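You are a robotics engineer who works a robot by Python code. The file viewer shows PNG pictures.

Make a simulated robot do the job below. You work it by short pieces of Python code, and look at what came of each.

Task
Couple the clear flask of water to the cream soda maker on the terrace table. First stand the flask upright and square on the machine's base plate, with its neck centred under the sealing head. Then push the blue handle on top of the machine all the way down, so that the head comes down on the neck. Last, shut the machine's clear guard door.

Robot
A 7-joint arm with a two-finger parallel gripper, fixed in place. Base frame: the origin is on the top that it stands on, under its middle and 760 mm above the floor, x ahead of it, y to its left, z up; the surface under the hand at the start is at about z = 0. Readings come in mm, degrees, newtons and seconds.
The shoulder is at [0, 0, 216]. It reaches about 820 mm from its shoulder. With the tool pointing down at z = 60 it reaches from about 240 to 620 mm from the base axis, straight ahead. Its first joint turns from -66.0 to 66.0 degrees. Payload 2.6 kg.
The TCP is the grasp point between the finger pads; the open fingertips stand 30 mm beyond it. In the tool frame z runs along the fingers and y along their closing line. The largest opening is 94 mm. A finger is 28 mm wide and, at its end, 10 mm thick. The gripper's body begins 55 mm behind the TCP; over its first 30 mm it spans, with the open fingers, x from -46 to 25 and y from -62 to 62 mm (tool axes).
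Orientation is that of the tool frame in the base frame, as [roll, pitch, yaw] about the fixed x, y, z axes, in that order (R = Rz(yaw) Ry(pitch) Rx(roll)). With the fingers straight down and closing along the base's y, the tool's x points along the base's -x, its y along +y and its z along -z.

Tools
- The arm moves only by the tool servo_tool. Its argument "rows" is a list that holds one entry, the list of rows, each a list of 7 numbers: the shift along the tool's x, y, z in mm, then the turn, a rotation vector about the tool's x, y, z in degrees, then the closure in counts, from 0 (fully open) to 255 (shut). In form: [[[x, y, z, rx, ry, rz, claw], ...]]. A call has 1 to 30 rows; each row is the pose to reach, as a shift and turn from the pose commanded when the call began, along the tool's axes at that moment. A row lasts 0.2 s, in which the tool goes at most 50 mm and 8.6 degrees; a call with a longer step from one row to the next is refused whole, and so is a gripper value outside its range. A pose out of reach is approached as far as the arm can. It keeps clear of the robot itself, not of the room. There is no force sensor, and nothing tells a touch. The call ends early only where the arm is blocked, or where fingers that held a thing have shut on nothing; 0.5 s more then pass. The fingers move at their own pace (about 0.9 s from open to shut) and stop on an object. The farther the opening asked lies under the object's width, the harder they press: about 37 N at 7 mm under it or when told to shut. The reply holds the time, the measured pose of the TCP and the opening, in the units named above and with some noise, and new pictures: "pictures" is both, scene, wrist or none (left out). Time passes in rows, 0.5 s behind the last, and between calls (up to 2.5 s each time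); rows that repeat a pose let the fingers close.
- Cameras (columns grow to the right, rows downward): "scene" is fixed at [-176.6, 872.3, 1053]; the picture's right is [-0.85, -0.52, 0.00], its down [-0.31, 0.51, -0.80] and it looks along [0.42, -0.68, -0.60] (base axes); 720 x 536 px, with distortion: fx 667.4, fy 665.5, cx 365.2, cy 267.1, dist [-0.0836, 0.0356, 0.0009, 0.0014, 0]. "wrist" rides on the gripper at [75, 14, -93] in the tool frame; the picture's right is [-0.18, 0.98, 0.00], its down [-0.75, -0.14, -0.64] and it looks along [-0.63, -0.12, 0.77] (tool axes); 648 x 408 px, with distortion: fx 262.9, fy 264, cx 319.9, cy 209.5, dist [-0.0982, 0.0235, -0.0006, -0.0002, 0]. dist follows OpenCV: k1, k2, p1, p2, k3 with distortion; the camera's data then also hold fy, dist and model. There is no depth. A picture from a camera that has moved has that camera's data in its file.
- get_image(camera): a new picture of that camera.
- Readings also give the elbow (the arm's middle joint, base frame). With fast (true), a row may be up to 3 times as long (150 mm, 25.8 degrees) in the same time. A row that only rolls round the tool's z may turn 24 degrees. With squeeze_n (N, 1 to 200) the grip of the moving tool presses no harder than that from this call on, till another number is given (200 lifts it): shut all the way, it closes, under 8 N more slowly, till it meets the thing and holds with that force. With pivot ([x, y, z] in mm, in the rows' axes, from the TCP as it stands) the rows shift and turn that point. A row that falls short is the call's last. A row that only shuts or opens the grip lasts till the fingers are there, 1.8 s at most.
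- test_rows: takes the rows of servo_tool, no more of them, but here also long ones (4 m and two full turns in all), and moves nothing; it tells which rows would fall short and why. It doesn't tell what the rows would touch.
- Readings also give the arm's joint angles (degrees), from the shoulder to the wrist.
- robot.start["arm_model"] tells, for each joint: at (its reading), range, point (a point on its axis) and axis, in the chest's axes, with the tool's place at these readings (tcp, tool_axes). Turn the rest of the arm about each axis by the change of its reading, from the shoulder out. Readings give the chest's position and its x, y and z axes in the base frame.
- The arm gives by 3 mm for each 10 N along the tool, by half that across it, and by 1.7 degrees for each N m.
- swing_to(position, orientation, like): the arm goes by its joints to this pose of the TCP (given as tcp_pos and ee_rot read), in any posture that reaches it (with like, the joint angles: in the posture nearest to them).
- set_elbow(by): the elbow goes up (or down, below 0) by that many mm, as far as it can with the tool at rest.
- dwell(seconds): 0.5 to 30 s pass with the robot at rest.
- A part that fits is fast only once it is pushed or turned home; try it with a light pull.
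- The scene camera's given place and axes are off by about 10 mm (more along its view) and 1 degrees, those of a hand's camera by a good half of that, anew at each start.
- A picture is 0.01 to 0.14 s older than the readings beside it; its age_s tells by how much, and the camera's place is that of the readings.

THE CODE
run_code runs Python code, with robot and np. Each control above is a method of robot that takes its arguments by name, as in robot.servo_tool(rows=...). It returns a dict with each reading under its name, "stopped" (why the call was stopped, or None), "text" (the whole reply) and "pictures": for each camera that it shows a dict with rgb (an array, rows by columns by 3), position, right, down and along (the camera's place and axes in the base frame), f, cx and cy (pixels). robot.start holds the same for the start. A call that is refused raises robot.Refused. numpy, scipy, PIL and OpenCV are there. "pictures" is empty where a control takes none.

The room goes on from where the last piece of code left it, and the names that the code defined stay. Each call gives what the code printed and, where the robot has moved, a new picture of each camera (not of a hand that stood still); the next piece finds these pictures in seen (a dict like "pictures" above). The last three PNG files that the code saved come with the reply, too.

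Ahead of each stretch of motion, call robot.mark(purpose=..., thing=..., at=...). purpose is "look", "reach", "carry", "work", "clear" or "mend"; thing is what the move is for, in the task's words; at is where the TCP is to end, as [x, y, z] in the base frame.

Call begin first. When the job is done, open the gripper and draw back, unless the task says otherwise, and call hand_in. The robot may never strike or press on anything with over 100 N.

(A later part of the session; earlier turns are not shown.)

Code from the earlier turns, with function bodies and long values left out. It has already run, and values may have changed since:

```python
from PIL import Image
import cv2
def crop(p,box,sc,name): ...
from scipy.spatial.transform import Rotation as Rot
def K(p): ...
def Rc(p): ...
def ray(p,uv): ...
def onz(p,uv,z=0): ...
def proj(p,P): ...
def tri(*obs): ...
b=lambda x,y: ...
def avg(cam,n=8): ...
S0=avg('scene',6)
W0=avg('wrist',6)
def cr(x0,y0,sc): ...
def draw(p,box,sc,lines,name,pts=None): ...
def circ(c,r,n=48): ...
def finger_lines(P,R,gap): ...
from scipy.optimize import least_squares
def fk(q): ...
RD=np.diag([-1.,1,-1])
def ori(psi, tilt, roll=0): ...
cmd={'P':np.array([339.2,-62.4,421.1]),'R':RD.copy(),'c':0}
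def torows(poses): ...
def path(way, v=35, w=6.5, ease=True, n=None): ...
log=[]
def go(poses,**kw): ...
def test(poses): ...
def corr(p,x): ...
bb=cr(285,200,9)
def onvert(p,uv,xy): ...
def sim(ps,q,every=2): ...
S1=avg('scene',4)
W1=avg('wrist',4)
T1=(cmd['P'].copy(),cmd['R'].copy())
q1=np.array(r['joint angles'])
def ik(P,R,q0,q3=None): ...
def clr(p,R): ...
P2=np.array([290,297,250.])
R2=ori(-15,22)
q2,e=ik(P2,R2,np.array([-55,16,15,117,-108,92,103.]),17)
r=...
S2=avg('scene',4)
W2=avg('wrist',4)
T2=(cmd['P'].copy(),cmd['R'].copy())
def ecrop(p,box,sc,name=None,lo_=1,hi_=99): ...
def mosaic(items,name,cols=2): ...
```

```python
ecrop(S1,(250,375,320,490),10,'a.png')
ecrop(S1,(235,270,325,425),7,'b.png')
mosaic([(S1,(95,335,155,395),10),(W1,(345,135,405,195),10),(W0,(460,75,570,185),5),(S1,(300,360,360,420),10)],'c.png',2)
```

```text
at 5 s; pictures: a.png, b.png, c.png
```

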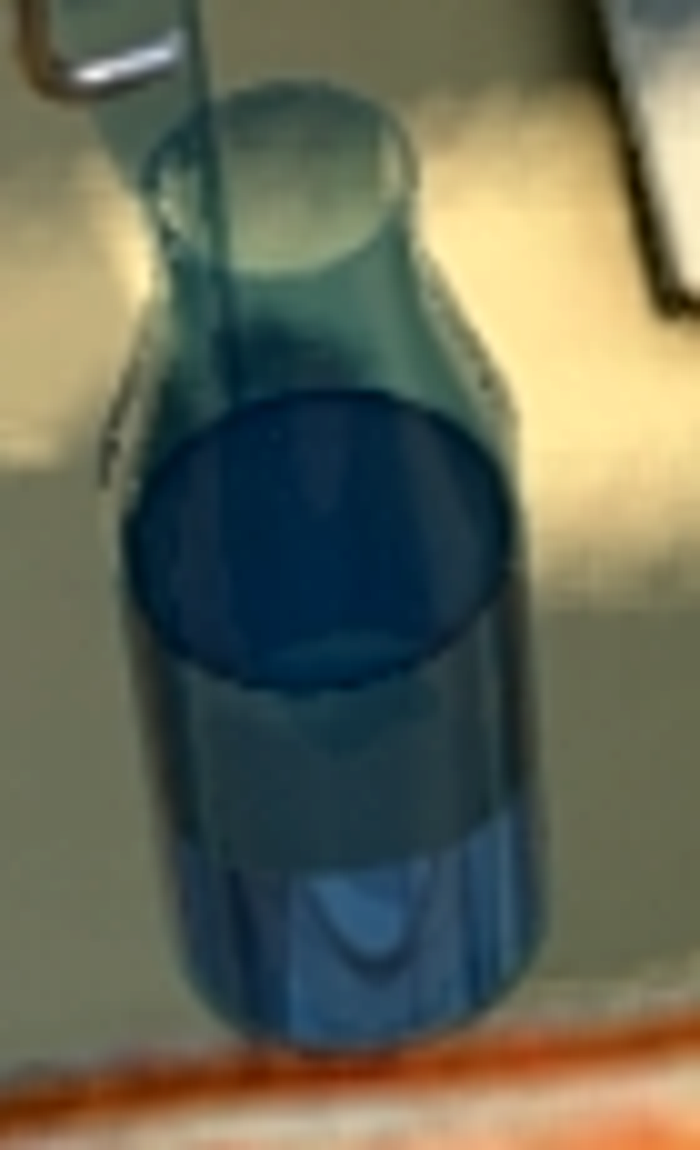

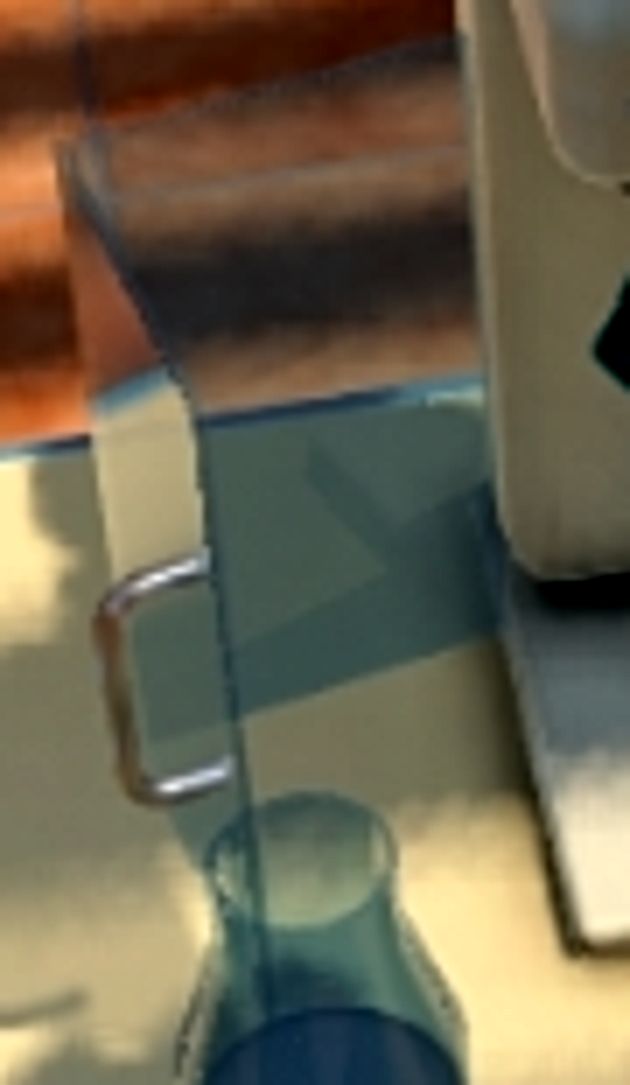

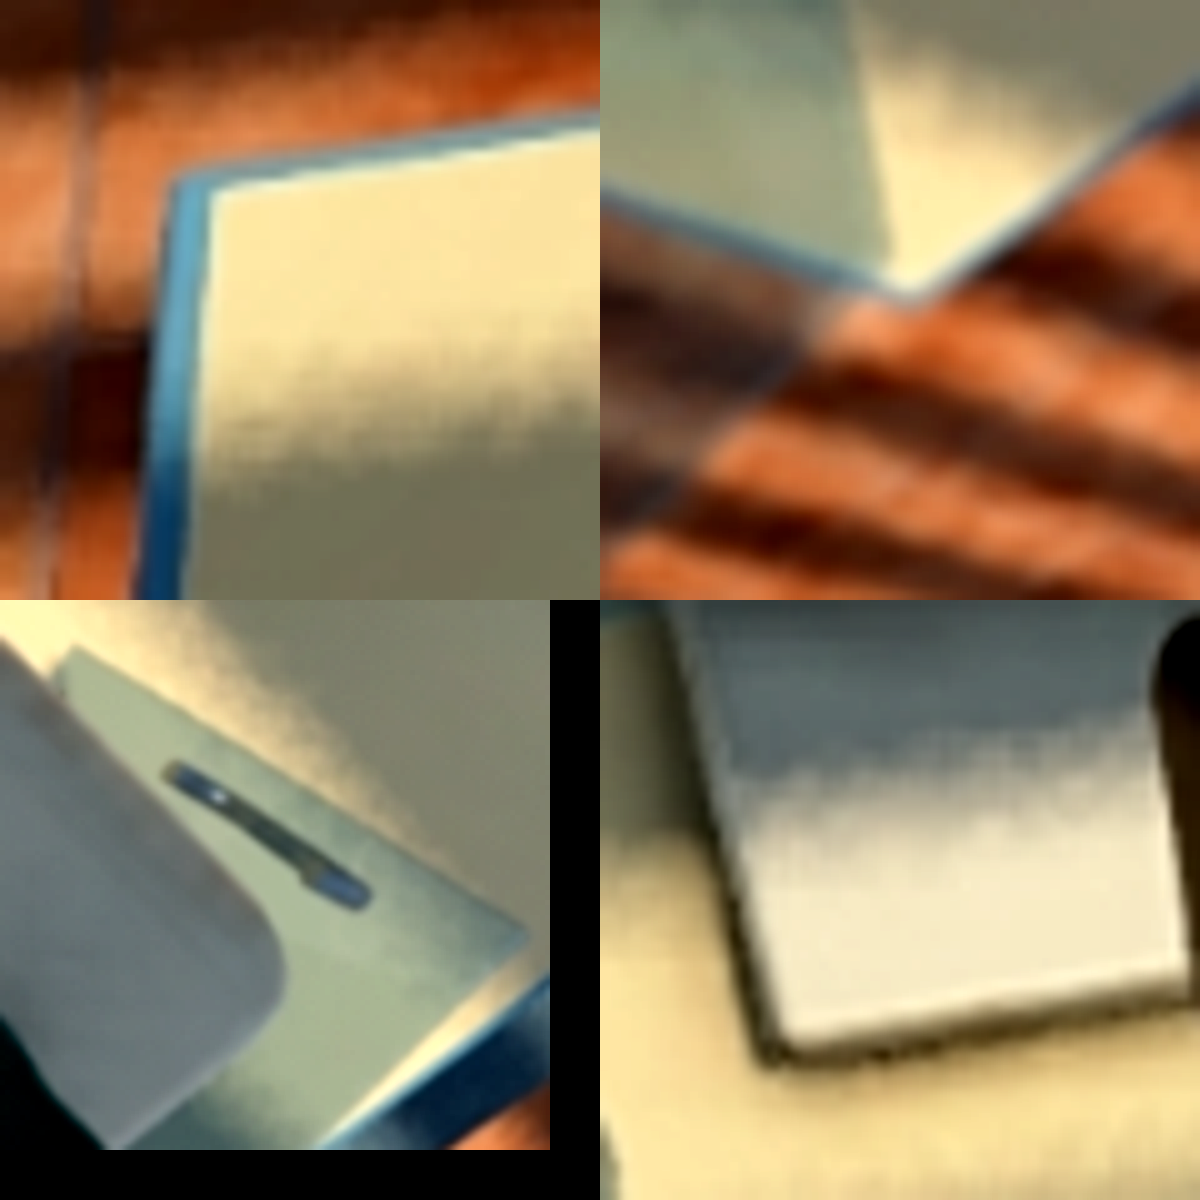

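```python
PAR={};OBS=[];VIEWS={}
def par(n,v,sd): v=np.atleast_1d(np.array(v,float));PAR[n]=dict(v=v.copy(),m=v.copy(),sd=np.ones(len(v))*sd)
def view(n,p,w): 
    VIEWS[n]=(p,w)
    if w: par('d'+n,np.zeros(6),np.array([.7,.7,.7,.15,.15,.15]))
par('cs',np.zeros(6),np.array([7,7,12,.7,.7,.7]));par('cw',np.zeros(6),np.array([5,5,9,.5,.5,.5]))
view('S',S1,0);view('W0',W0,1);view('W1',W1,1);view('W2',W2,1)
def cam(n,V,p=None):
    q,w=VIEWS[n]
    return corr(q if p is None else p,V['cw']+V['d'+n] if w else V['cs'])
def nrm(p,uv):
    return cv2.undistortPointsIter(np.array(uv,float).reshape(-1,1,2),K(p),np.array(p['dist'],float),None,None,(3,100,1e-9))[:,0]
def ob(name,kind,vn,fn,m,uvs,sd=.6):
    uv=np.array([m(*u) for u in uvs]);OBS.append((name,kind,vn,fn,nrm(VIEWS[vn][0],uv),sd))
def resid(V,detail=False):
    cs={}
    for n in VIEWS: c=cam(n,V);cs[n]=(c['position'],Rc(c),c['f'])
    out=[]
    for name,kind,vn,fn,n,sd in OBS:
        o,R,f=cs[vn]
        if kind=='cyl':
            xy,rad=fn(V);d=np.c_[n,np.ones(len(n))]@R;h=d[:,:2]/np.linalg.norm(d[:,:2],axis=1)[:,None];v=xy-o[:2]
            e=(np.abs(h[:,0]*v[1]-h[:,1]*v[0])-rad)*f/((h@v)/np.linalg.norm(d[:,:2],axis=1))
        else:
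            c=(np.atleast_2d(fn(V))-o)@R.T;u=c[:,:2]/c[:,2:]
            if kind=='pt': e=((u-n)*f).ravel()
            else:
                A=u[:-1];B=u[1:]-A;D=n[:,None]-A;t=(D*B).sum(2)/(B*B).sum(1)
                k=np.linalg.norm(D-np.clip(t,0,1)[...,None]*B,axis=2).argmin(1);Dk=D[np.arange(len(n)),k];Bk=B[k]
                e=(Dk[:,0]*Bk[:,1]-Dk[:,1]*Bk[:,0])/np.linalg.norm(Bk,axis=1)*f
        if detail and np.abs(e).max()>detail: print(name,vn,e)
        out.append(e/sd)
    for k,p in PAR.items(): out.append((V[k]-p['m'])/p['sd'])
    return np.concatenate(out)
def solve(show=None,detail=1.0):
    global V
    ks=list(PAR);ix=np.cumsum([0]+[len(PAR[k]['v']) for k in ks])
    un=lambda x:{k:x[ix[i]:ix[i+1]] for i,k in enumerate(ks)}
    o=least_squares(lambda x:resid(un(x)),np.concatenate([PAR[k]['v'] for k in ks]),loss='soft_l1',f_scale=2,x_scale='jac',max_nfev=60)
    V=un(o.x);sd=un(np.sqrt(np.diag(np.linalg.inv(o.jac.T@o.jac))))
    for k in ks:
        PAR[k]['v']=V[k].copy()
        if show is None or k in show: print(k,np.round(V[k],2).tolist(),'+-',np.round(sd[k],1).tolist())
    print('cost',o.cost,len(o.fun));resid(V,detail)
def M(V,f,s_,z):
    x,y,th=V['M'];th=np.radians(th);return np.array([x+f*np.cos(th)+s_*np.sin(th),y+f*np.sin(th)-s_*np.cos(th),z])
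par('M',[380,45,134],50);par('fl',[353,280],50);par('zt',0,2)
par('water',[104,32],30);par('rim',[197,22],30);par('rb',35,10);par('disc',[262,44,3],np.array([30,20,1]));par('noz',252,30)
par('plate',[62,61,10],20);par('dot',[50,290],40);par('txt',[36,305],40);par('top',346,30);par('bar',[414,35],30)
def mm(x0,y0,sc,ox=0,oy=0): return lambda x,y:cr(x0,y0,sc)(x-ox,y-oy)
# flask
fw=lambda V:circ([*V['fl'],V['water'][0]],V['water'][1]);fr=lambda V:circ([*V['fl'],V['rim'][0]],V['rim'][1]);fb=lambda V:circ([*V['fl'],V['zt'][0]],V['rb'][0])
m=mm(250,375,10)
ob('water','cv','S',fw,m,[(125,555),(330,388),(517,525),(310,695),(180,440),(460,425),(465,635),(175,655)])
ob('rim','cv','S',fr,m,[(140,190),(290,80),(420,170),(275,282),(190,110),(380,103)])
ob('bot','cv','S',fb,m,[(360,1058),(240,1030),(490,1008)],1)
ob('body','cyl','S',lambda V:(V['fl'],V['rb'][0]),m,[(128,680),(535,640),(163,900),(550,880)])
m=mm(488,0,6)
ob('water','cv','W0',fw,m,[(280,275),(365,368),(608,105),(530,27),(370,115),(525,280)])
ob('rim','cv','W0',fr,m,[(645,345),(710,412),(905,113),(868,335)],1)
ob('bot','cv','W0',fb,m,[(53,200),(110,70),(80,272)],1)
ob('body','cyl','W0',lambda V:(V['fl'],V['rb'][0]),m,[(200,325),(330,378),(420,14),(620,14)])
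m1=mm(170,0,4)
ob('water','cv','W1',fw,m1,[(835,70),(915,157),(1010,115),(1058,20)])
ob('rim','cv','W1',fr,m1,[(935,275),(995,323),(1115,215),(1060,170),(1080,285)])
m2=mm(150,0,5)
ob('neck','cyl','W2',lambda V:(V['fl'],V['rim'][1]),m2,[(1032,470),(1027,350),(660,500),(637,390)],1)
ob('rim','cv','W2',fr,m2,[(850,521)],2)
# head
fd=lambda V:circ(M(V,0,0,V['disc'][0]),V['disc'][1],96)
m=mm(100,160,8)
ob('disc','cyl','W2',lambda V:(V['M'][:2],V['disc'][1]),m,[(178,350),(737,200)])
ob('disc','cv','W2',fd,m,[(300,266),(380,238),(560,192),(660,176)])
ob('nozbase','pt','W2',lambda V:M(V,0,0,V['disc'][0]),m,[(456,243)],1)
ob('noz','pt','W2',lambda V:M(V,0,0,V['noz'][0]),m,[(441,172)])
fdot=lambda V:M(V,V['dot'][0],0,V['dot'][1])
ob('dot','pt','W2',fdot,m,[(490,499)],.4);ob('dot','pt','S',fdot,bb,[(530,820)],.4)
par('ftxt',48,20)
ftR=lambda V:M(V,V['ftxt'][0],-V['txt'][0],V['txt'][1]);ftL=lambda V:M(V,V['ftxt'][0],V['txt'][0],V['txt'][1])
ob('tR','pt','W2',ftR,m,[(283,705)]);ob('tR','pt','W1',ftR,m1,[(125,698)]);ob('tL','pt','W1',ftL,m1,[(399,752)]);ob('tR','pt','S',ftR,bb,[(698,724)],1);ob('tL','pt','S',ftL,bb,[(358,770)],1)
ob('disc','cv','W1',fd,m1,[(130,594),(210,580),(290,597),(350,637)])
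ob('disc','cv','S',fd,bb,[(365,877),(480,903),(580,884),(650,838)])
ob('rod','pt','S',lambda V:M(V,0,0,V['top'][0]),bb,[(476,468)])
ob('bar','pt','S',lambda V:[M(V,0,V['bar'][1],V['bar'][0]),M(V,0,-V['bar'][1],V['bar'][0])],bb,[(298,205),(642,165)],1)
# plate
pl=lambda V,f,sg:M(V,V['plate'][0] if f else -50,sg*V['plate'][1],V['plate'][2])
pF=lambda V:[pl(V,1,1),pl(V,1,-1)];pL=lambda V:[pl(V,1,1),pl(V,0,1)];pR=lambda V:[pl(V,1,-1),pl(V,0,-1)]
m=mm(310,0,6,0,600)
ob('pF','cv','W0',pF,m,[(470,695),(600,818),(715,928)]);ob('pL','cv','W0',pL,m,[(715,985)]);ob('pR','cv','W0',pR,m,[(385,718),(250,905),(130,1085)],.8)
ob('pF','cv','W1',pF,m1,[(350,6),(470,68)]);ob('pL','cv','W1',pL,m1,[(480,120),(440,197),(385,305)],.8);ob('pR','cv','W1',pR,m1,[(128,50),(97,200)],.8)
m=mm(300,360,10,600,600)
ob('pF','cv','S',pF,m,[(850,1040),(1130,985)],.8);ob('pL','cv','S',pL,m,[(770,990),(725,830),(690,690)],.8)
# far landmarks
def free(n,obs,sd=.6,z=None):
    X=tri(*[(VIEWS[v][0],m(*u)) for v,m,u in obs])[0];par(n,X,1000)
    for v,m,u in obs: ob(n,'pt',v,(lambda V:V[n]) if z is None else (lambda V:[*V[n][:2],V['zt'][0]]),m,[u],sd)
ms,ma,mb=mm(390,30,4),mm(0,150,4,400),mm(0,20,4,800)
free('h2',[('S',ms,(187,259)),('W1',ma,(468,319)),('W2',mb,(927,393))])
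free('h3',[('S',ms,(177,405)),('W1',ma,(515,206)),('W2',mb,(865,263))])
free('h1',[('S',ms,(198,104)),('W2',mb,(982,514))])
free('h4',[('S',ms,(168,541)),('W1',ma,(558,104))])
free('tc',[('S',mm(95,335,10),(213,193)),('W1',mm(345,135,10,600),(912,290))],z=0)
# door corners
md=mm(235,270,7);m0=mm(460,75,5,0,600)
free('dFT',[('S',md,(192,398)),('W0',m0,(530,932)),('W2',m2,(738,843))],1)
free('dFB',[('W0',m0,(72,645)),('W1',m1,(715,170))],1)
free('dCT',[('S',md,(58,143)),('W2',m2,(668,797))],1)
free('dCB',[('S',md,(148,748)),('W1',m1,(612,384))],1)
free('hT',[('S',md,(210,562)),('W1',m1,(765,510))],1)
free('hB',[('S',md,(232,770)),('W1',m1,(730,350)),('W0',m0,(172,770))],1)
# fingers
par('fg',[13.5,47,56,29.5],np.array([.7,.7,1,.7]))
def tip(T,sx,sy,outer,gap=94.2): return lambda V:T[0]+T[1]@np.array([sx*V['fg'][0],sy*(V['fg'][2 if outer else 1]+(gap-94.2)/2),V['fg'][3]])
T0=(np.array([339.2,-62.5,420.9]),RD);T2m=(np.array([289.5,297.3,250.4]),T2[1])
m=mm(355,180,10)
for args,u in [((-1,1,1),(110,443)),((1,1,1),(235,492)),((-1,-1,0),(390,196)),((1,-1,0),(513,232))]: ob('tip0','pt','S',tip(T0,*args),m,[u])
m=mm(310,280,10,600)
for args,u in [((-1,1,1),(695,403)),((1,1,1),(818,518))]: ob('tip1','pt','S',tip(T1,*args),m,[u])
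m=mm(255,385,10,0,600)
for args,u in [((-1,1,1),(68,763)),((-1,1,0),(108,730)),((1,1,1),(120,893))]: ob('tip2','pt','S',tip(T2m,*args),m,[u],.8)
m=mm(300,355,10,600,600)
for args,u in [((-1,-1,1),(752,715)),((-1,-1,0),(715,743))]: ob('tip2','pt','S',tip(T2m,*args),m,[u],.8)
m=mm(140,100,3)
for args,u in [((1,-1,0),(319,177)),((-1,-1,0),(361,282)),((1,1,0),(807,92)),((-1,1,0),(806,213))]: ob('tipw','pt','W0',tip(T0,*args),m,[u],1.5)
solve()
```

```text
cs [-0.86, 0.35, -9.19, -0.12, -0.39, 0.11] +- [2.9, 3.5, 3.0, 0.2, 0.1, 0.1]
cw [-4.44, 3.58, -15.68, 1.05, 0.27, 0.15] +- [0.7, 1.0, 1.4, 0.2, 0.1, 0.1]
dW0 [0.03, -0.14, -0.03, 0.08, -0.02, -0.01] +- [0.6, 0.6, 0.7, 0.1, 0.1, 0.1]
dW1 [-0.51, 0.64, -0.3, 0.01, 0.11, 0.05] +- [0.6, 0.6, 0.6, 0.1, 0.1, 0.1]
dW2 [0.38, -0.39, 0.26, -0.02, -0.06, -0.02] +- [0.6, 0.7, 0.7, 0.1, 0.1, 0.1]
M [389.6, 34.89, 134.93] +- [1.1, 1.4, 0.3]
fl [355.93, 279.5] +- [1.0, 0.9]
zt [0.64] +- [1.5]
water [105.71, 34.72] +- [1.1, 0.3]
rim [199.54, 24.11] +- [1.0, 0.3]
rb [36.66] +- [0.3]
disc [256.32, 41.53, 3.0] +- [1.3, 0.6, 1.0]
noz [244.65] +- [1.4]
plate [70.87, 63.94, 10.26] +- [1.9, 0.4, 1.6]
dot [51.06, 285.29] +- [1.4, 1.1]
txt [34.41, 304.86] +- [0.4, 1.2]
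top [339.08] +- [1.9]
bar [408.81, 35.17] +- [2.0, 1.3]
ftxt [52.19] +- [1.3]
h2 [1099.23, -1893.04, -161.41] +- [17.4, 40.6, 14.3]
h3 [1101.39, -1895.16, -353.16] +- [19.5, 45.2, 19.1]
h1 [1096.04, -1887.65, 29.74] +- [16.1, 37.3, 11.2]
h4 [1106.95, -1907.27, -549.33] +- [35.3, 79.3, 41.1]
tc [866.76, 242.13, -8.54] +- [2.7, 2.2, 1000.0]
dFT [436.76, 210.4, 258.9] +- [1.2, 1.2, 1.3]
dFB [438.85, 208.49, 17.05] +- [2.4, 1.8, 3.9]
dCT [536.97, 142.57, 259.16] +- [2.9, 2.3, 1.8]
dCB [535.5, 142.61, 22.74] +- [4.2, 2.6, 4.9]
hT [444.97, 203.0, 195.22] +- [2.8, 1.6, 2.8]
hB [449.81, 200.68, 111.27] +- [1.7, 1.3, 2.1]
fg [13.44, 47.7, 56.74, 29.94] +- [0.3, 0.5, 0.6, 0.6]
cost 51.367616440859145 284
water W0 [-0.5  0.6 -0.2  0.1  1.3  0.5]
rim W0 [ 0.   0.4  1.5 -0.3]
bot W0 [ 0.3 -0.1  1.4]
water W1 [ 1.   0.  -0.1  0.2]
neck W2 [0.9 3.2 4.8 5.1]
dFT S [0.5 1.6]
dFT W0 [0.4 1.2]
at 5 s; pictures: none, as the robot has not moved
```

```python
def hd(psi): return np.array([np.cos(np.radians(psi)),np.sin(np.radians(psi))])
FL=V['fl'].copy()
g=FL-4*hd(-15);mid=FL-28*hd(-15)
robot.mark(purpose='reach',thing='clear flask of water',at=[*g.round(1).tolist(),113])
ps=path([(*P2,-15,22,0,0),(*mid,165,-15,13,0,0),(*g,113,-15,12,0,0)],v=26)
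r=go(ps)
S3=avg('scene',4);W3=avg('wrist',4);T3=(cmd['P'].copy(),cmd['R'].copy())
view('W3',W3,1);V['dW3']=np.zeros(6)
def flask_lines(xy,z0=0): return [circ([*xy,z0+z],rr) for z,rr in[(0.6,36.7),(105.7,34.7),(145,36.7),(199.5,24.1)]]
def mach_lines(V): return [fd(V),pF(V),pL(V),pR(V),[M(V,0,0,10),M(V,0,0,V['noz'][0])]]
draw(cam('W3',V),(0,0,648,300),2,flask_lines(FL)+mach_lines(V),'a.png')
draw(cam('S',V,S3),(230,200,430,536),3,flask_lines(FL)+mach_lines(V)+finger_lines(*T3,94.2),'b.png')
```

```text
time: 7.2
tcp_pos: [352.8, 280.9, 112.6]
ee_rot: [179.4, 78.0, 164.3]
finger_gap: 94.2
joint angles: [-51.3, 42.4, 14.5, 116.1, -131.2, 99.7, 125.3]
elbow: [138.8, 182.3, 428.1]
joints allow a turn about the tool's z of: [70.0, -300.0]
chest position: [-0.2, 0.5, 216.3]
chest axes: [[1.0, 0.0, 0.0], [0.0, 1.0, 0.0], [0.0, 0.0, 1.0]]
stopped None err [ 0.7  0.4 -0.4] [ 0.1 -0.  -0.1]
at 7 s; pictures: scene, wrist, a.png, b.png
```

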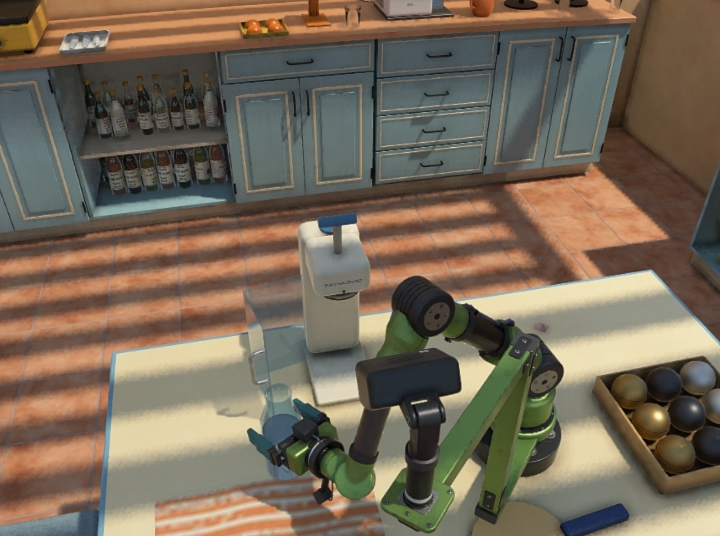

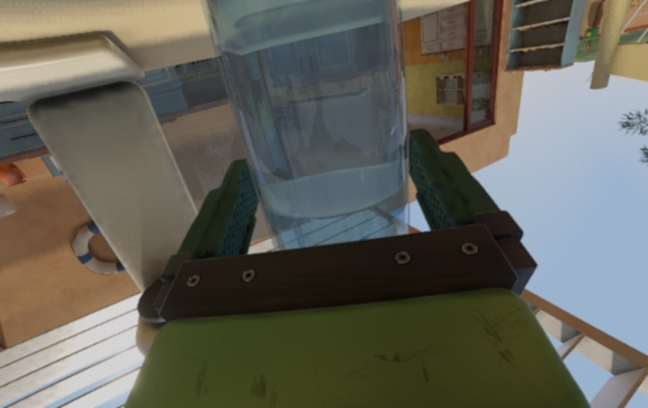

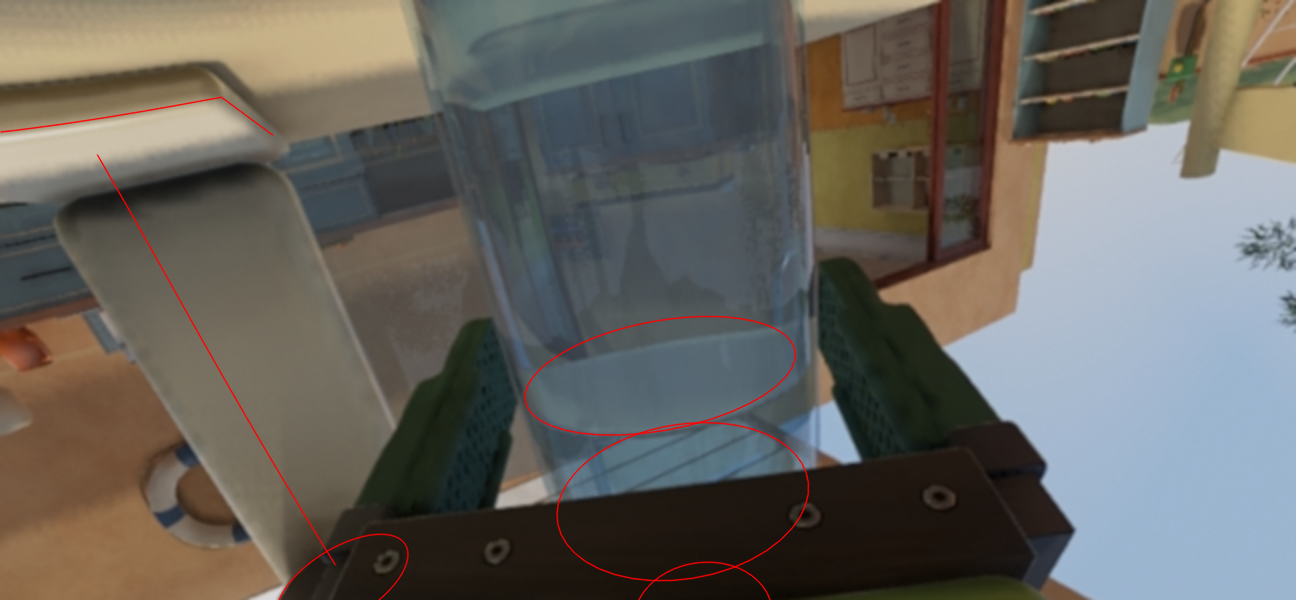

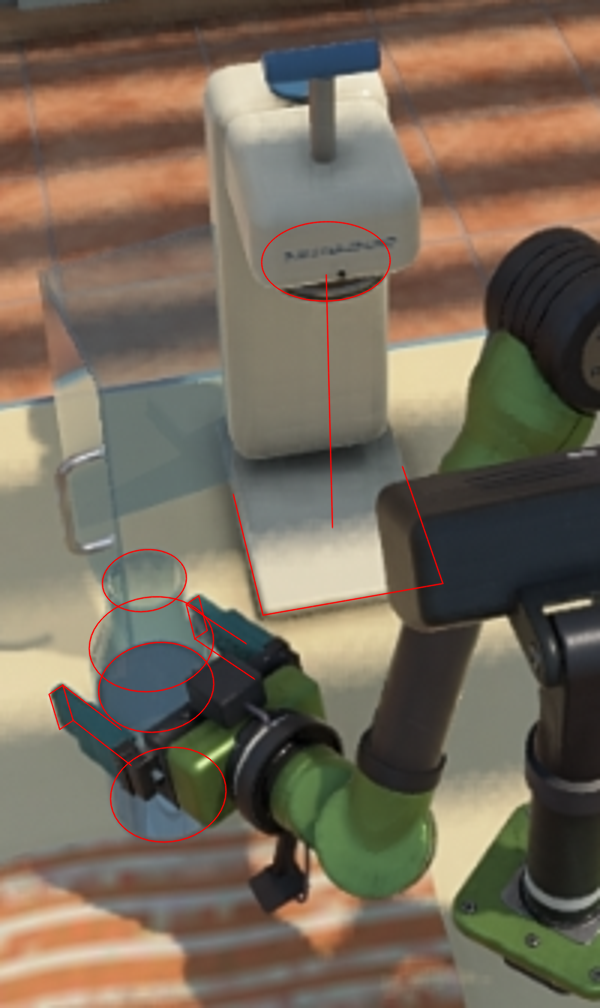

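```python
L=[]
for z in (0,6,12,18):
    L.append([M(V,V['plate'][0],-64,z),M(V,V['plate'][0],64,z),M(V,-60,64,z)])
draw(cam('W3',V),(0,10,170,130),7,L,'a.png')
ecrop(W3,(0,10,170,130),7,'b.png')
ecrop(W3,(120,0,440,340),3,'c.png')
```

```text
at 7 s; pictures: a.png, b.png, c.png
```

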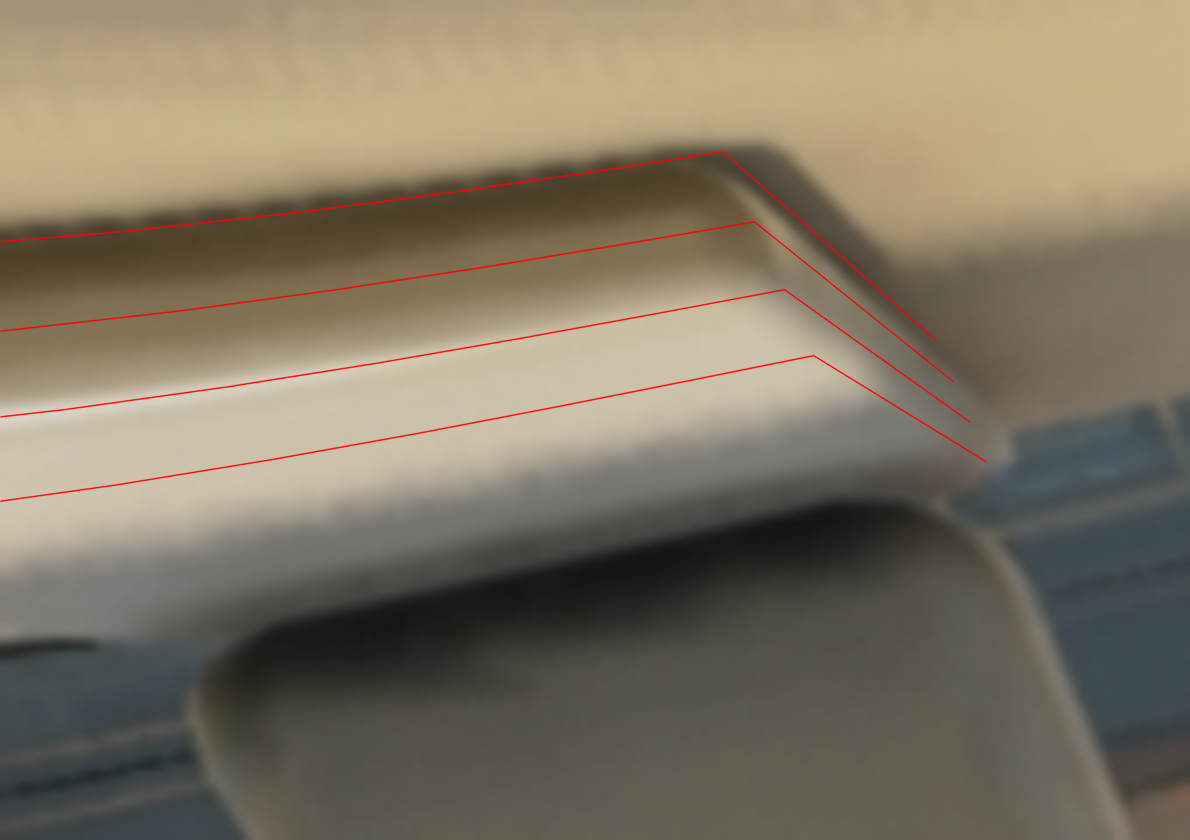

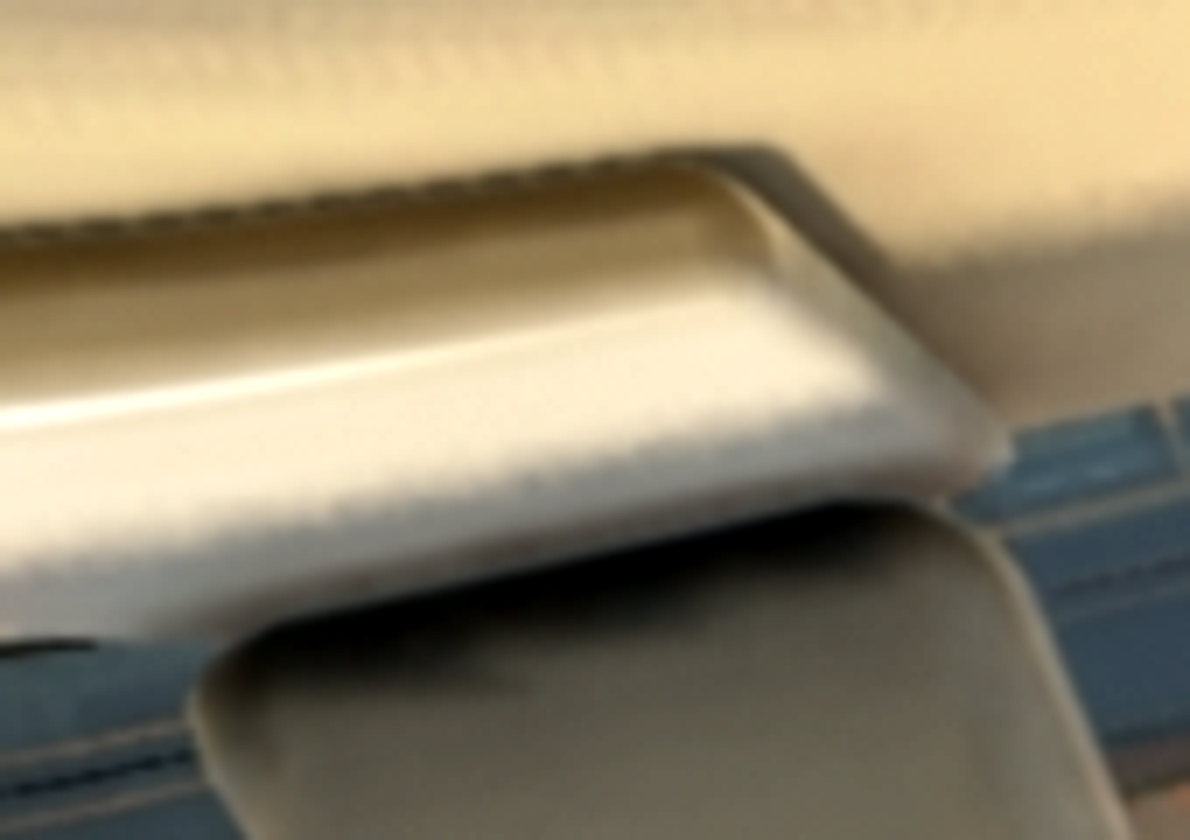

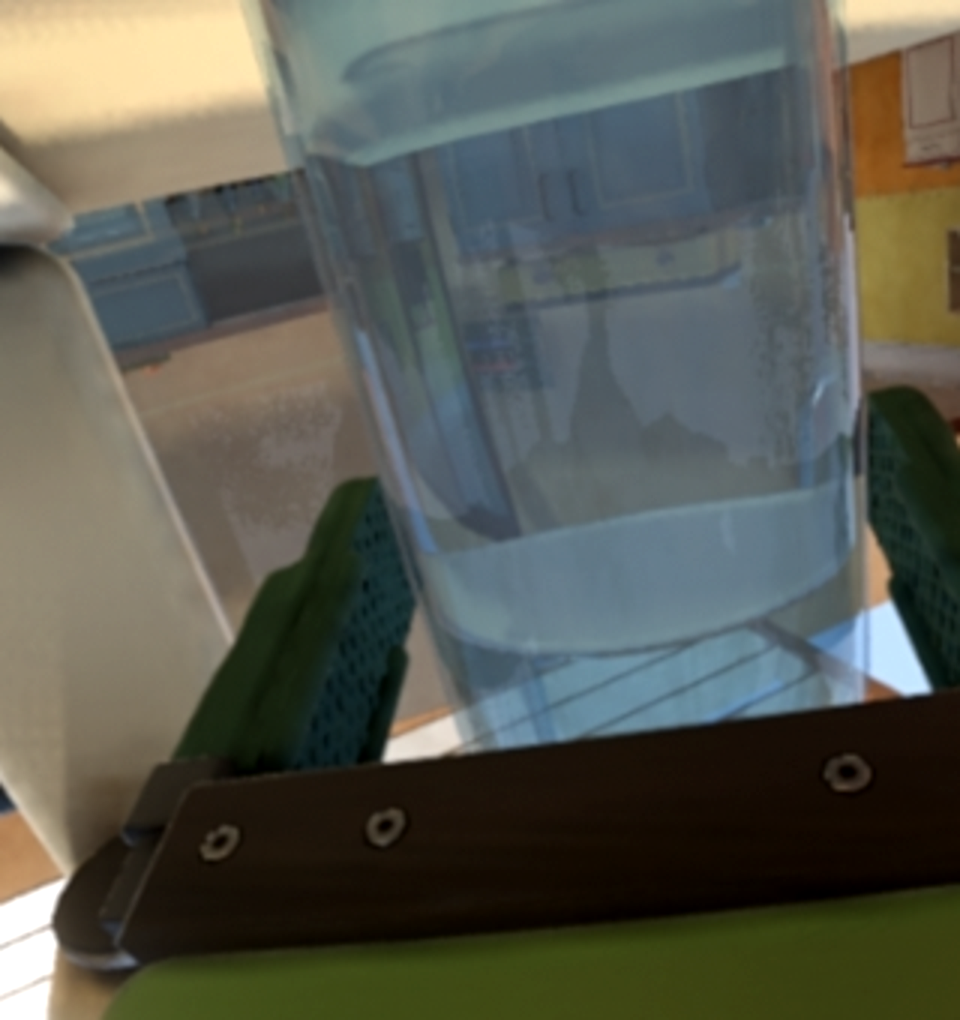

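```python
OBS[:]=[o for o in OBS if o[0]!='neck']
m=mm(120,0,3)
ob('body','cyl','W3',lambda V:(V['fl'],V['rb'][0]),m,[(253,50),(281,145),(451,705),(848,30),(858,270),(866,660)],.8)
ob('water','cv','W3',fw,m,[(550,655),(680,644),(800,600)],1)
ob('disc','cv','W3',fd,m,[(53,915),(75,870)],1)
ob('h1','pt','W3',lambda V:V['h1'],mm(0,0,2),[(46,274)],.8)
solve(show=['cs','cw','M','fl','rb','rim','disc','noz','plate','zt'])
FL=V['fl'].copy();off=T3[1].T@(np.array([*FL,113])-T3[0]);print('flask axis in tool',off)
Cc=V['M'][:2]
robot.mark(purpose='carry',thing='clear flask of water',at=[*(Cc-4*hd(-38)).round(1).tolist(),125])
r=go([(cmd['P'],cmd['R'],255)],squeeze_n=32)
if 66<r['finger_gap']<78:
    pre=Cc-np.array([44,-88])
    ps=path([(*g,113,-15,12,0,255),(g[0]-1,g[1]-8,136,-15.5,12,0,255),(341,200,142,-23,12,0,255),(*pre,142,-31,12,0,255)],v=20)
    r=go(ps)
    S4=avg('scene',4);W4=avg('wrist',4);T4=(cmd['P'].copy(),cmd['R'].copy())
    view('W4',W4,1);V['dW4']=np.zeros(6)
    f4=T4[0]+T4[1]@off
    draw(cam('W4',V),(0,0,648,300),2,flask_lines(f4[:2],f4[2]-113)+mach_lines(V),'a.png')
    draw(cam('S',V,S4),(250,260,400,460),5,flask_lines(f4[:2],f4[2]-113)+finger_lines(*T4,r['finger_gap']),'b.png')
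```

```text
cs [2.43, -3.34, -11.35, 0.06, -0.23, 0.17] +- [2.7, 3.4, 2.9, 0.2, 0.1, 0.1]
cw [-5.36, 3.7, -15.38, 0.98, 0.07, 0.25] +- [0.7, 0.9, 1.2, 0.2, 0.1, 0.1]
M [389.34, 35.93, 135.11] +- [1.0, 1.2, 0.3]
fl [355.44, 280.6] +- [0.9, 0.8]
zt [0.69] +- [1.4]
rim [199.56, 23.59] +- [0.9, 0.3]
rb [37.23] +- [0.3]
disc [256.51, 41.38, 3.0] +- [1.1, 0.6, 1.0]
noz [244.86] +- [1.2]
plate [70.55, 64.05, 9.83] +- [1.5, 0.4, 1.5]
cost 38.340712368362176 299
water W0 [-0.6  0.7 -0.2  0.   1.2  0.6]
bot W0 [ 0.5 -0.   1.9]
body W0 [-1.   0.  -0.5 -0.2]
nozbase W2 [1.1 0.2]
dFT S [0.8 1.7]
dFT W0 [0.2 1.1]
body W3 [-0.  -0.   0.6  1.   0.3 -0.7]
flask axis in tool [-0.7  0.9  3.2]
time: 8.1
tcp_pos: [353.0, 281.3, 112.7]
ee_rot: [179.5, 78.1, 164.4]
finger_gap: 79.9
joint angles: [-51.3, 42.4, 14.4, 116.1, -131.2, 99.7, 125.2]
elbow: [138.8, 182.3, 428.1]
joints allow a turn about the tool's z of: [70.0, -300.0]
chest position: [-0.2, 0.5, 216.3]
chest axes: [[1.0, 0.0, 0.0], [0.0, 1.0, 0.0], [0.0, 0.0, 1.0]]
stopped None err [ 0.9  0.8 -0.3] [ 0.1 -0.1 -0.1]
at 8 s; pictures: scene, wrist
```

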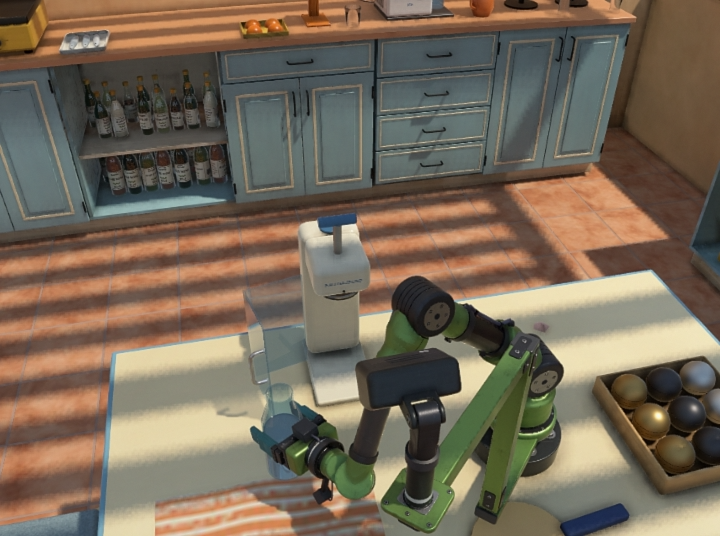

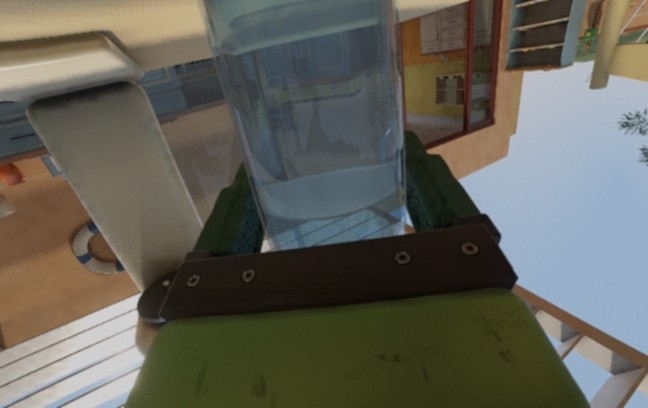

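```python
W3b=avg('wrist',4);S3b=avg('scene',4)
draw(cam('W3',V,W3b),(160,100,540,300),3,finger_lines(*T3,74)+finger_lines(*T3,80),'a.png')
draw(cam('W3',V),(160,100,540,300),3,finger_lines(*T3,94.2),'b.png')
ecrop(W3b,(120,0,440,340),3,'c.png')
```

```text
at 8 s; pictures: a.png, b.png, c.png
```

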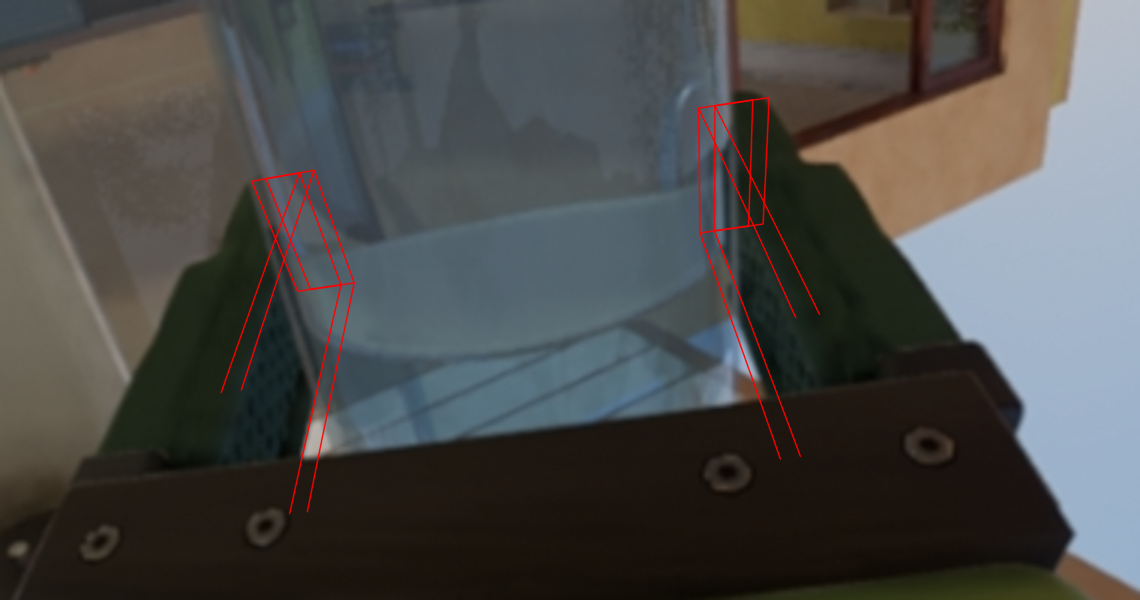

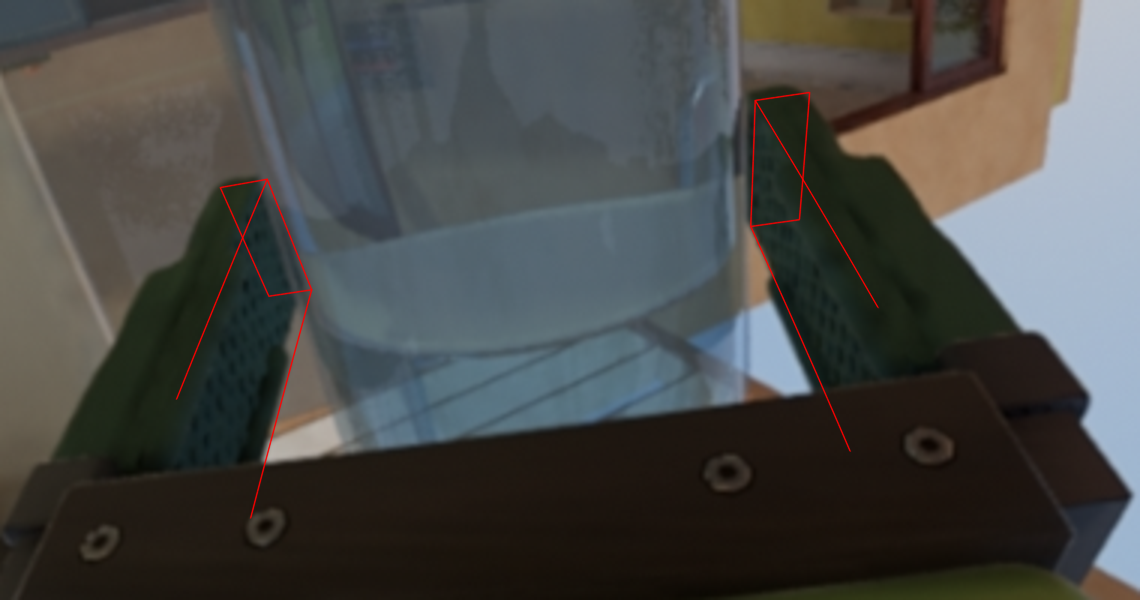

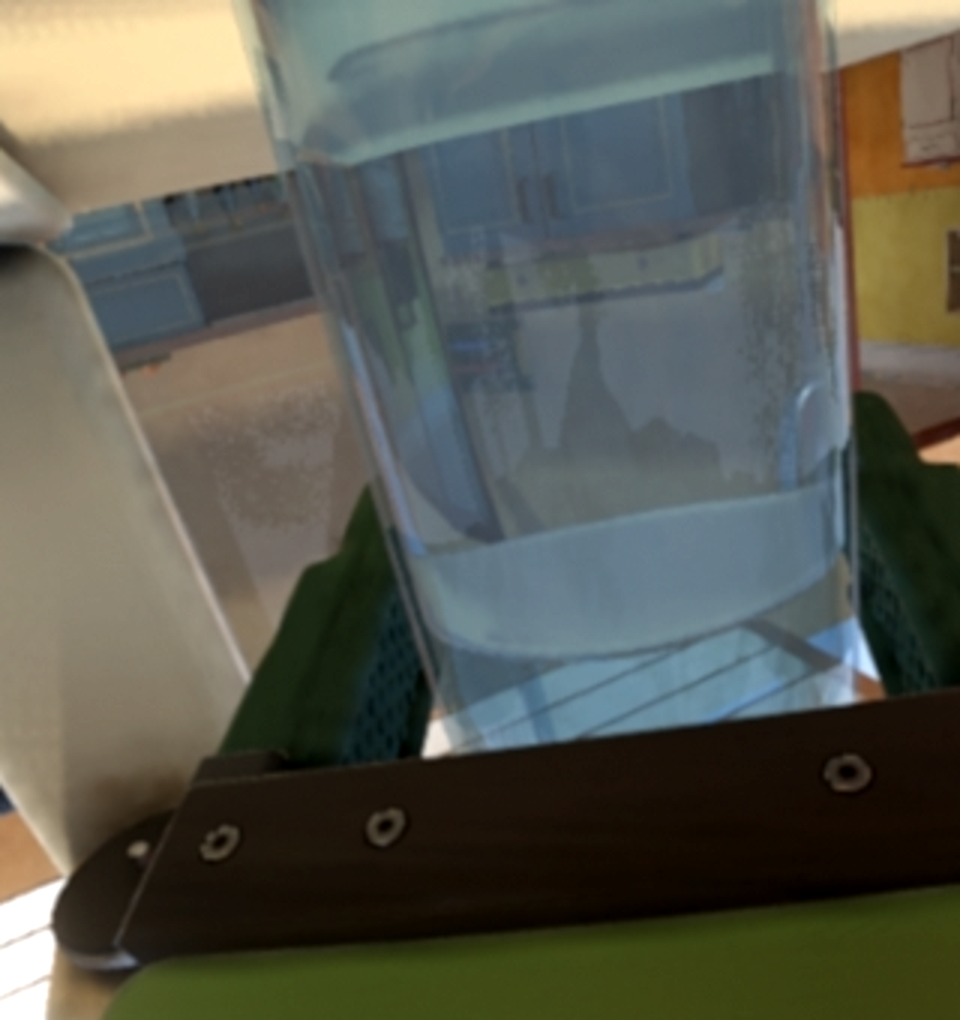

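```python
ps=path([(*g,113,-15,12,0,255),(g[0]-.3,g[1]-2,128,-15,12,0,255),(g[0]-2,g[1]-16,141,-16,12,0,255)],n=5)
r=go(ps)
S4=avg('scene',4);W4=avg('wrist',4);T4=(cmd['P'].copy(),cmd['R'].copy())
view('W4',W4,1);V['dW4']=np.zeros(6)
off=np.array([-.7,0,3.2]);f4=T4[0]+T4[1]@off
ecrop(W4,(120,0,440,340),3,'a.png')
draw(cam('S',V,S4),(240,350,360,500),6,flask_lines(f4[:2],f4[2]-113)+finger_lines(*T4,r['finger_gap']),'b.png')
```

```text
time: 9.6
tcp_pos: [351.2, 265.3, 141.3]
ee_rot: [-180.0, 77.8, 164.1]
finger_gap: 79.9
joint angles: [-49.8, 36.3, 15.1, 119.8, -129.3, 98.4, 123.4]
elbow: [125.7, 160.4, 447.6]
joints allow a turn about the tool's z of: [70.0, -300.0]
chest position: [-0.2, 0.5, 216.3]
chest axes: [[1.0, 0.0, 0.0], [0.0, 1.0, 0.0], [0.0, 0.0, 1.0]]
stopped None err [1.1 0.8 0.3] [0.1 0.2 0.1]
at 10 s; pictures: scene, wrist, a.png, b.png
```

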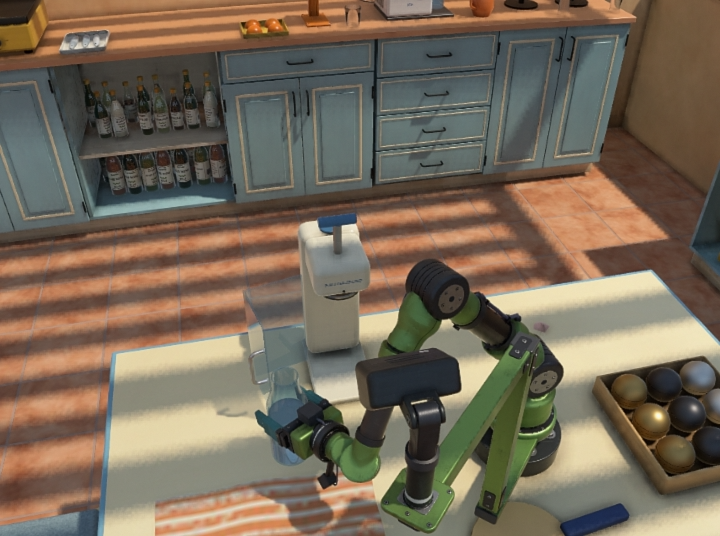

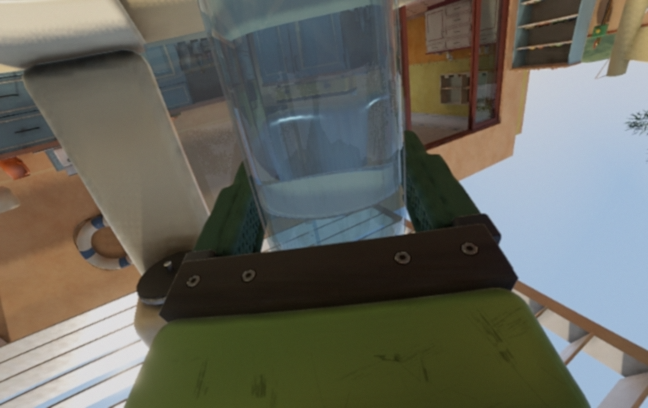

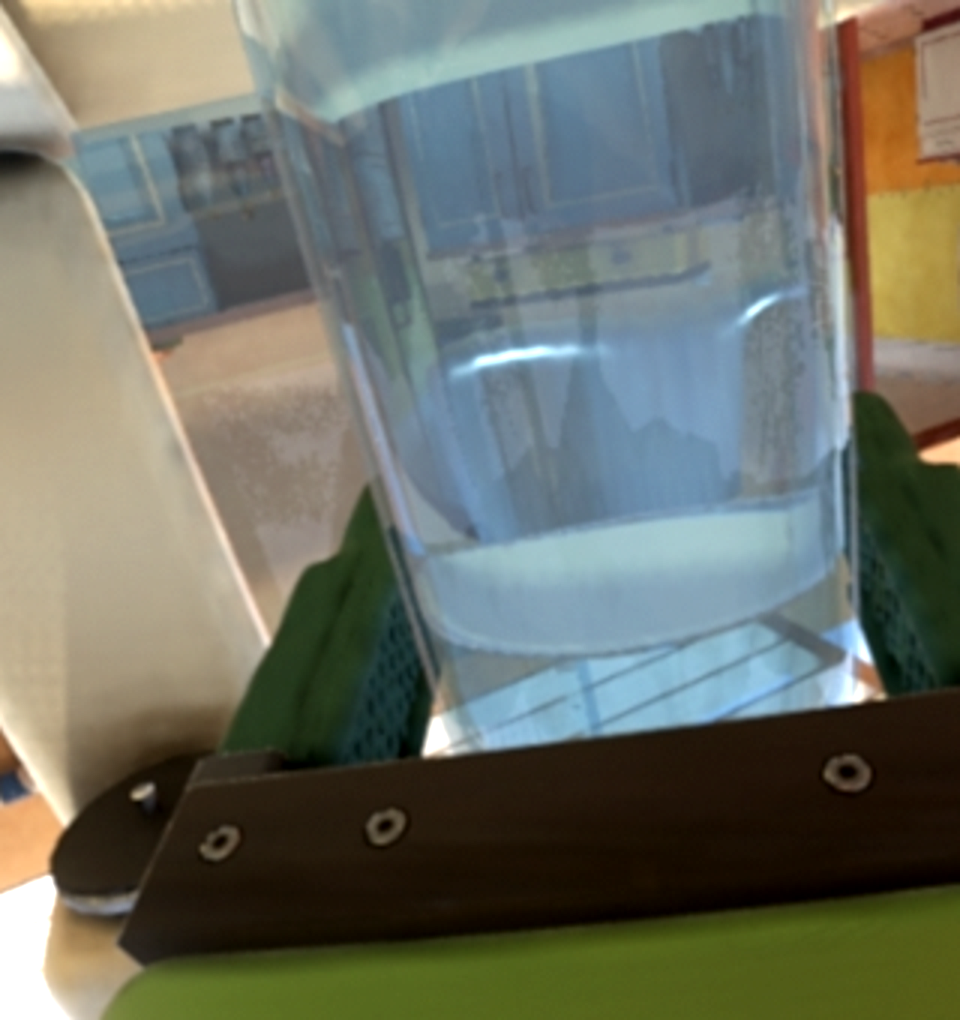

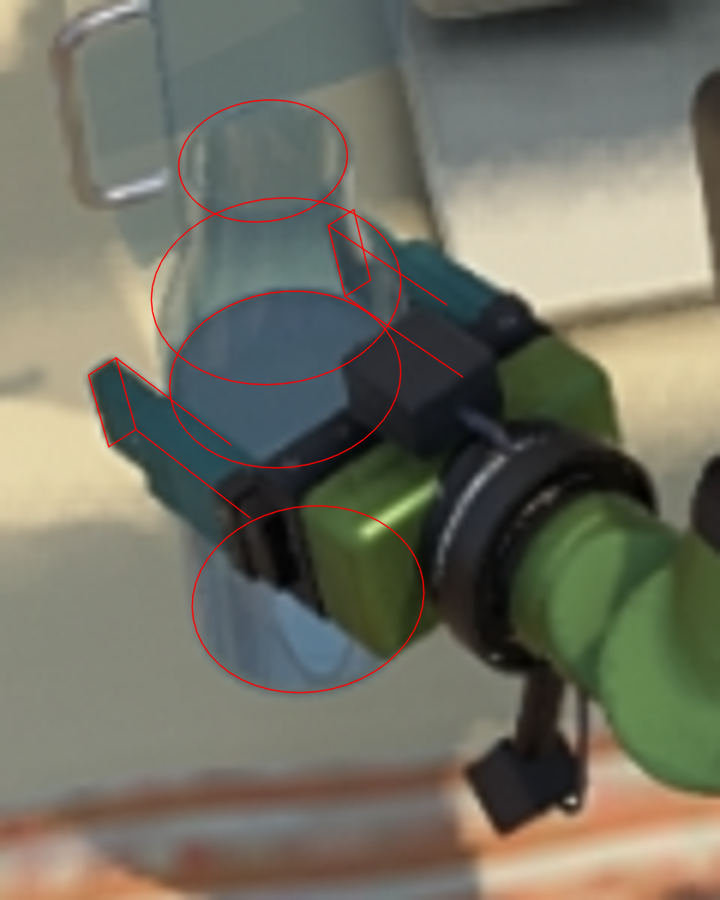

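```python
pre=Cc+np.array([-42,66])
ps=path([(*cmd['P'],-16,12,0,255),(338,185,141,-25,12,0,255),(*pre,141,-34,12,0,255)],v=22)
r=go(ps)
S5=avg('scene',4);W5=avg('wrist',4);T5=(cmd['P'].copy(),cmd['R'].copy())
view('W5',W5,1);V['dW5']=np.zeros(6)
f5=np.array(r['tcp_pos'])+T5[1]@off
draw(cam('W5',V),(0,0,648,300),2,flask_lines(f5[:2],f5[2]-113)+mach_lines(V),'a.png')
ecrop(S5,(285,275,385,415),8,'b.png')
mosaic([(W3b,(125,245,205,325),8),(W4,(125,235,205,315),8)],'c.png')
```

```text
time: 12.0
tcp_pos: [347.0, 103.2, 142.5]
ee_rot: [-179.9, 77.8, 146.2]
finger_gap: 79.9
joint angles: [-38.6, 29.0, 11.0, 136.2, -125.4, 97.5, 134.2]
elbow: [133.9, 115.0, 475.5]
joints allow a turn about the tool's z of: [40.0, -310.0]
chest position: [-0.2, 0.5, 216.3]
chest axes: [[1.0, 0.0, 0.0], [0.0, 1.0, 0.0], [0.0, 0.0, 1.0]]
stopped None err [-0.3  1.3  1.5] [0.1 0.2 0.1]
at 12 s; pictures: scene, wrist, a.png, b.png, c.png
```

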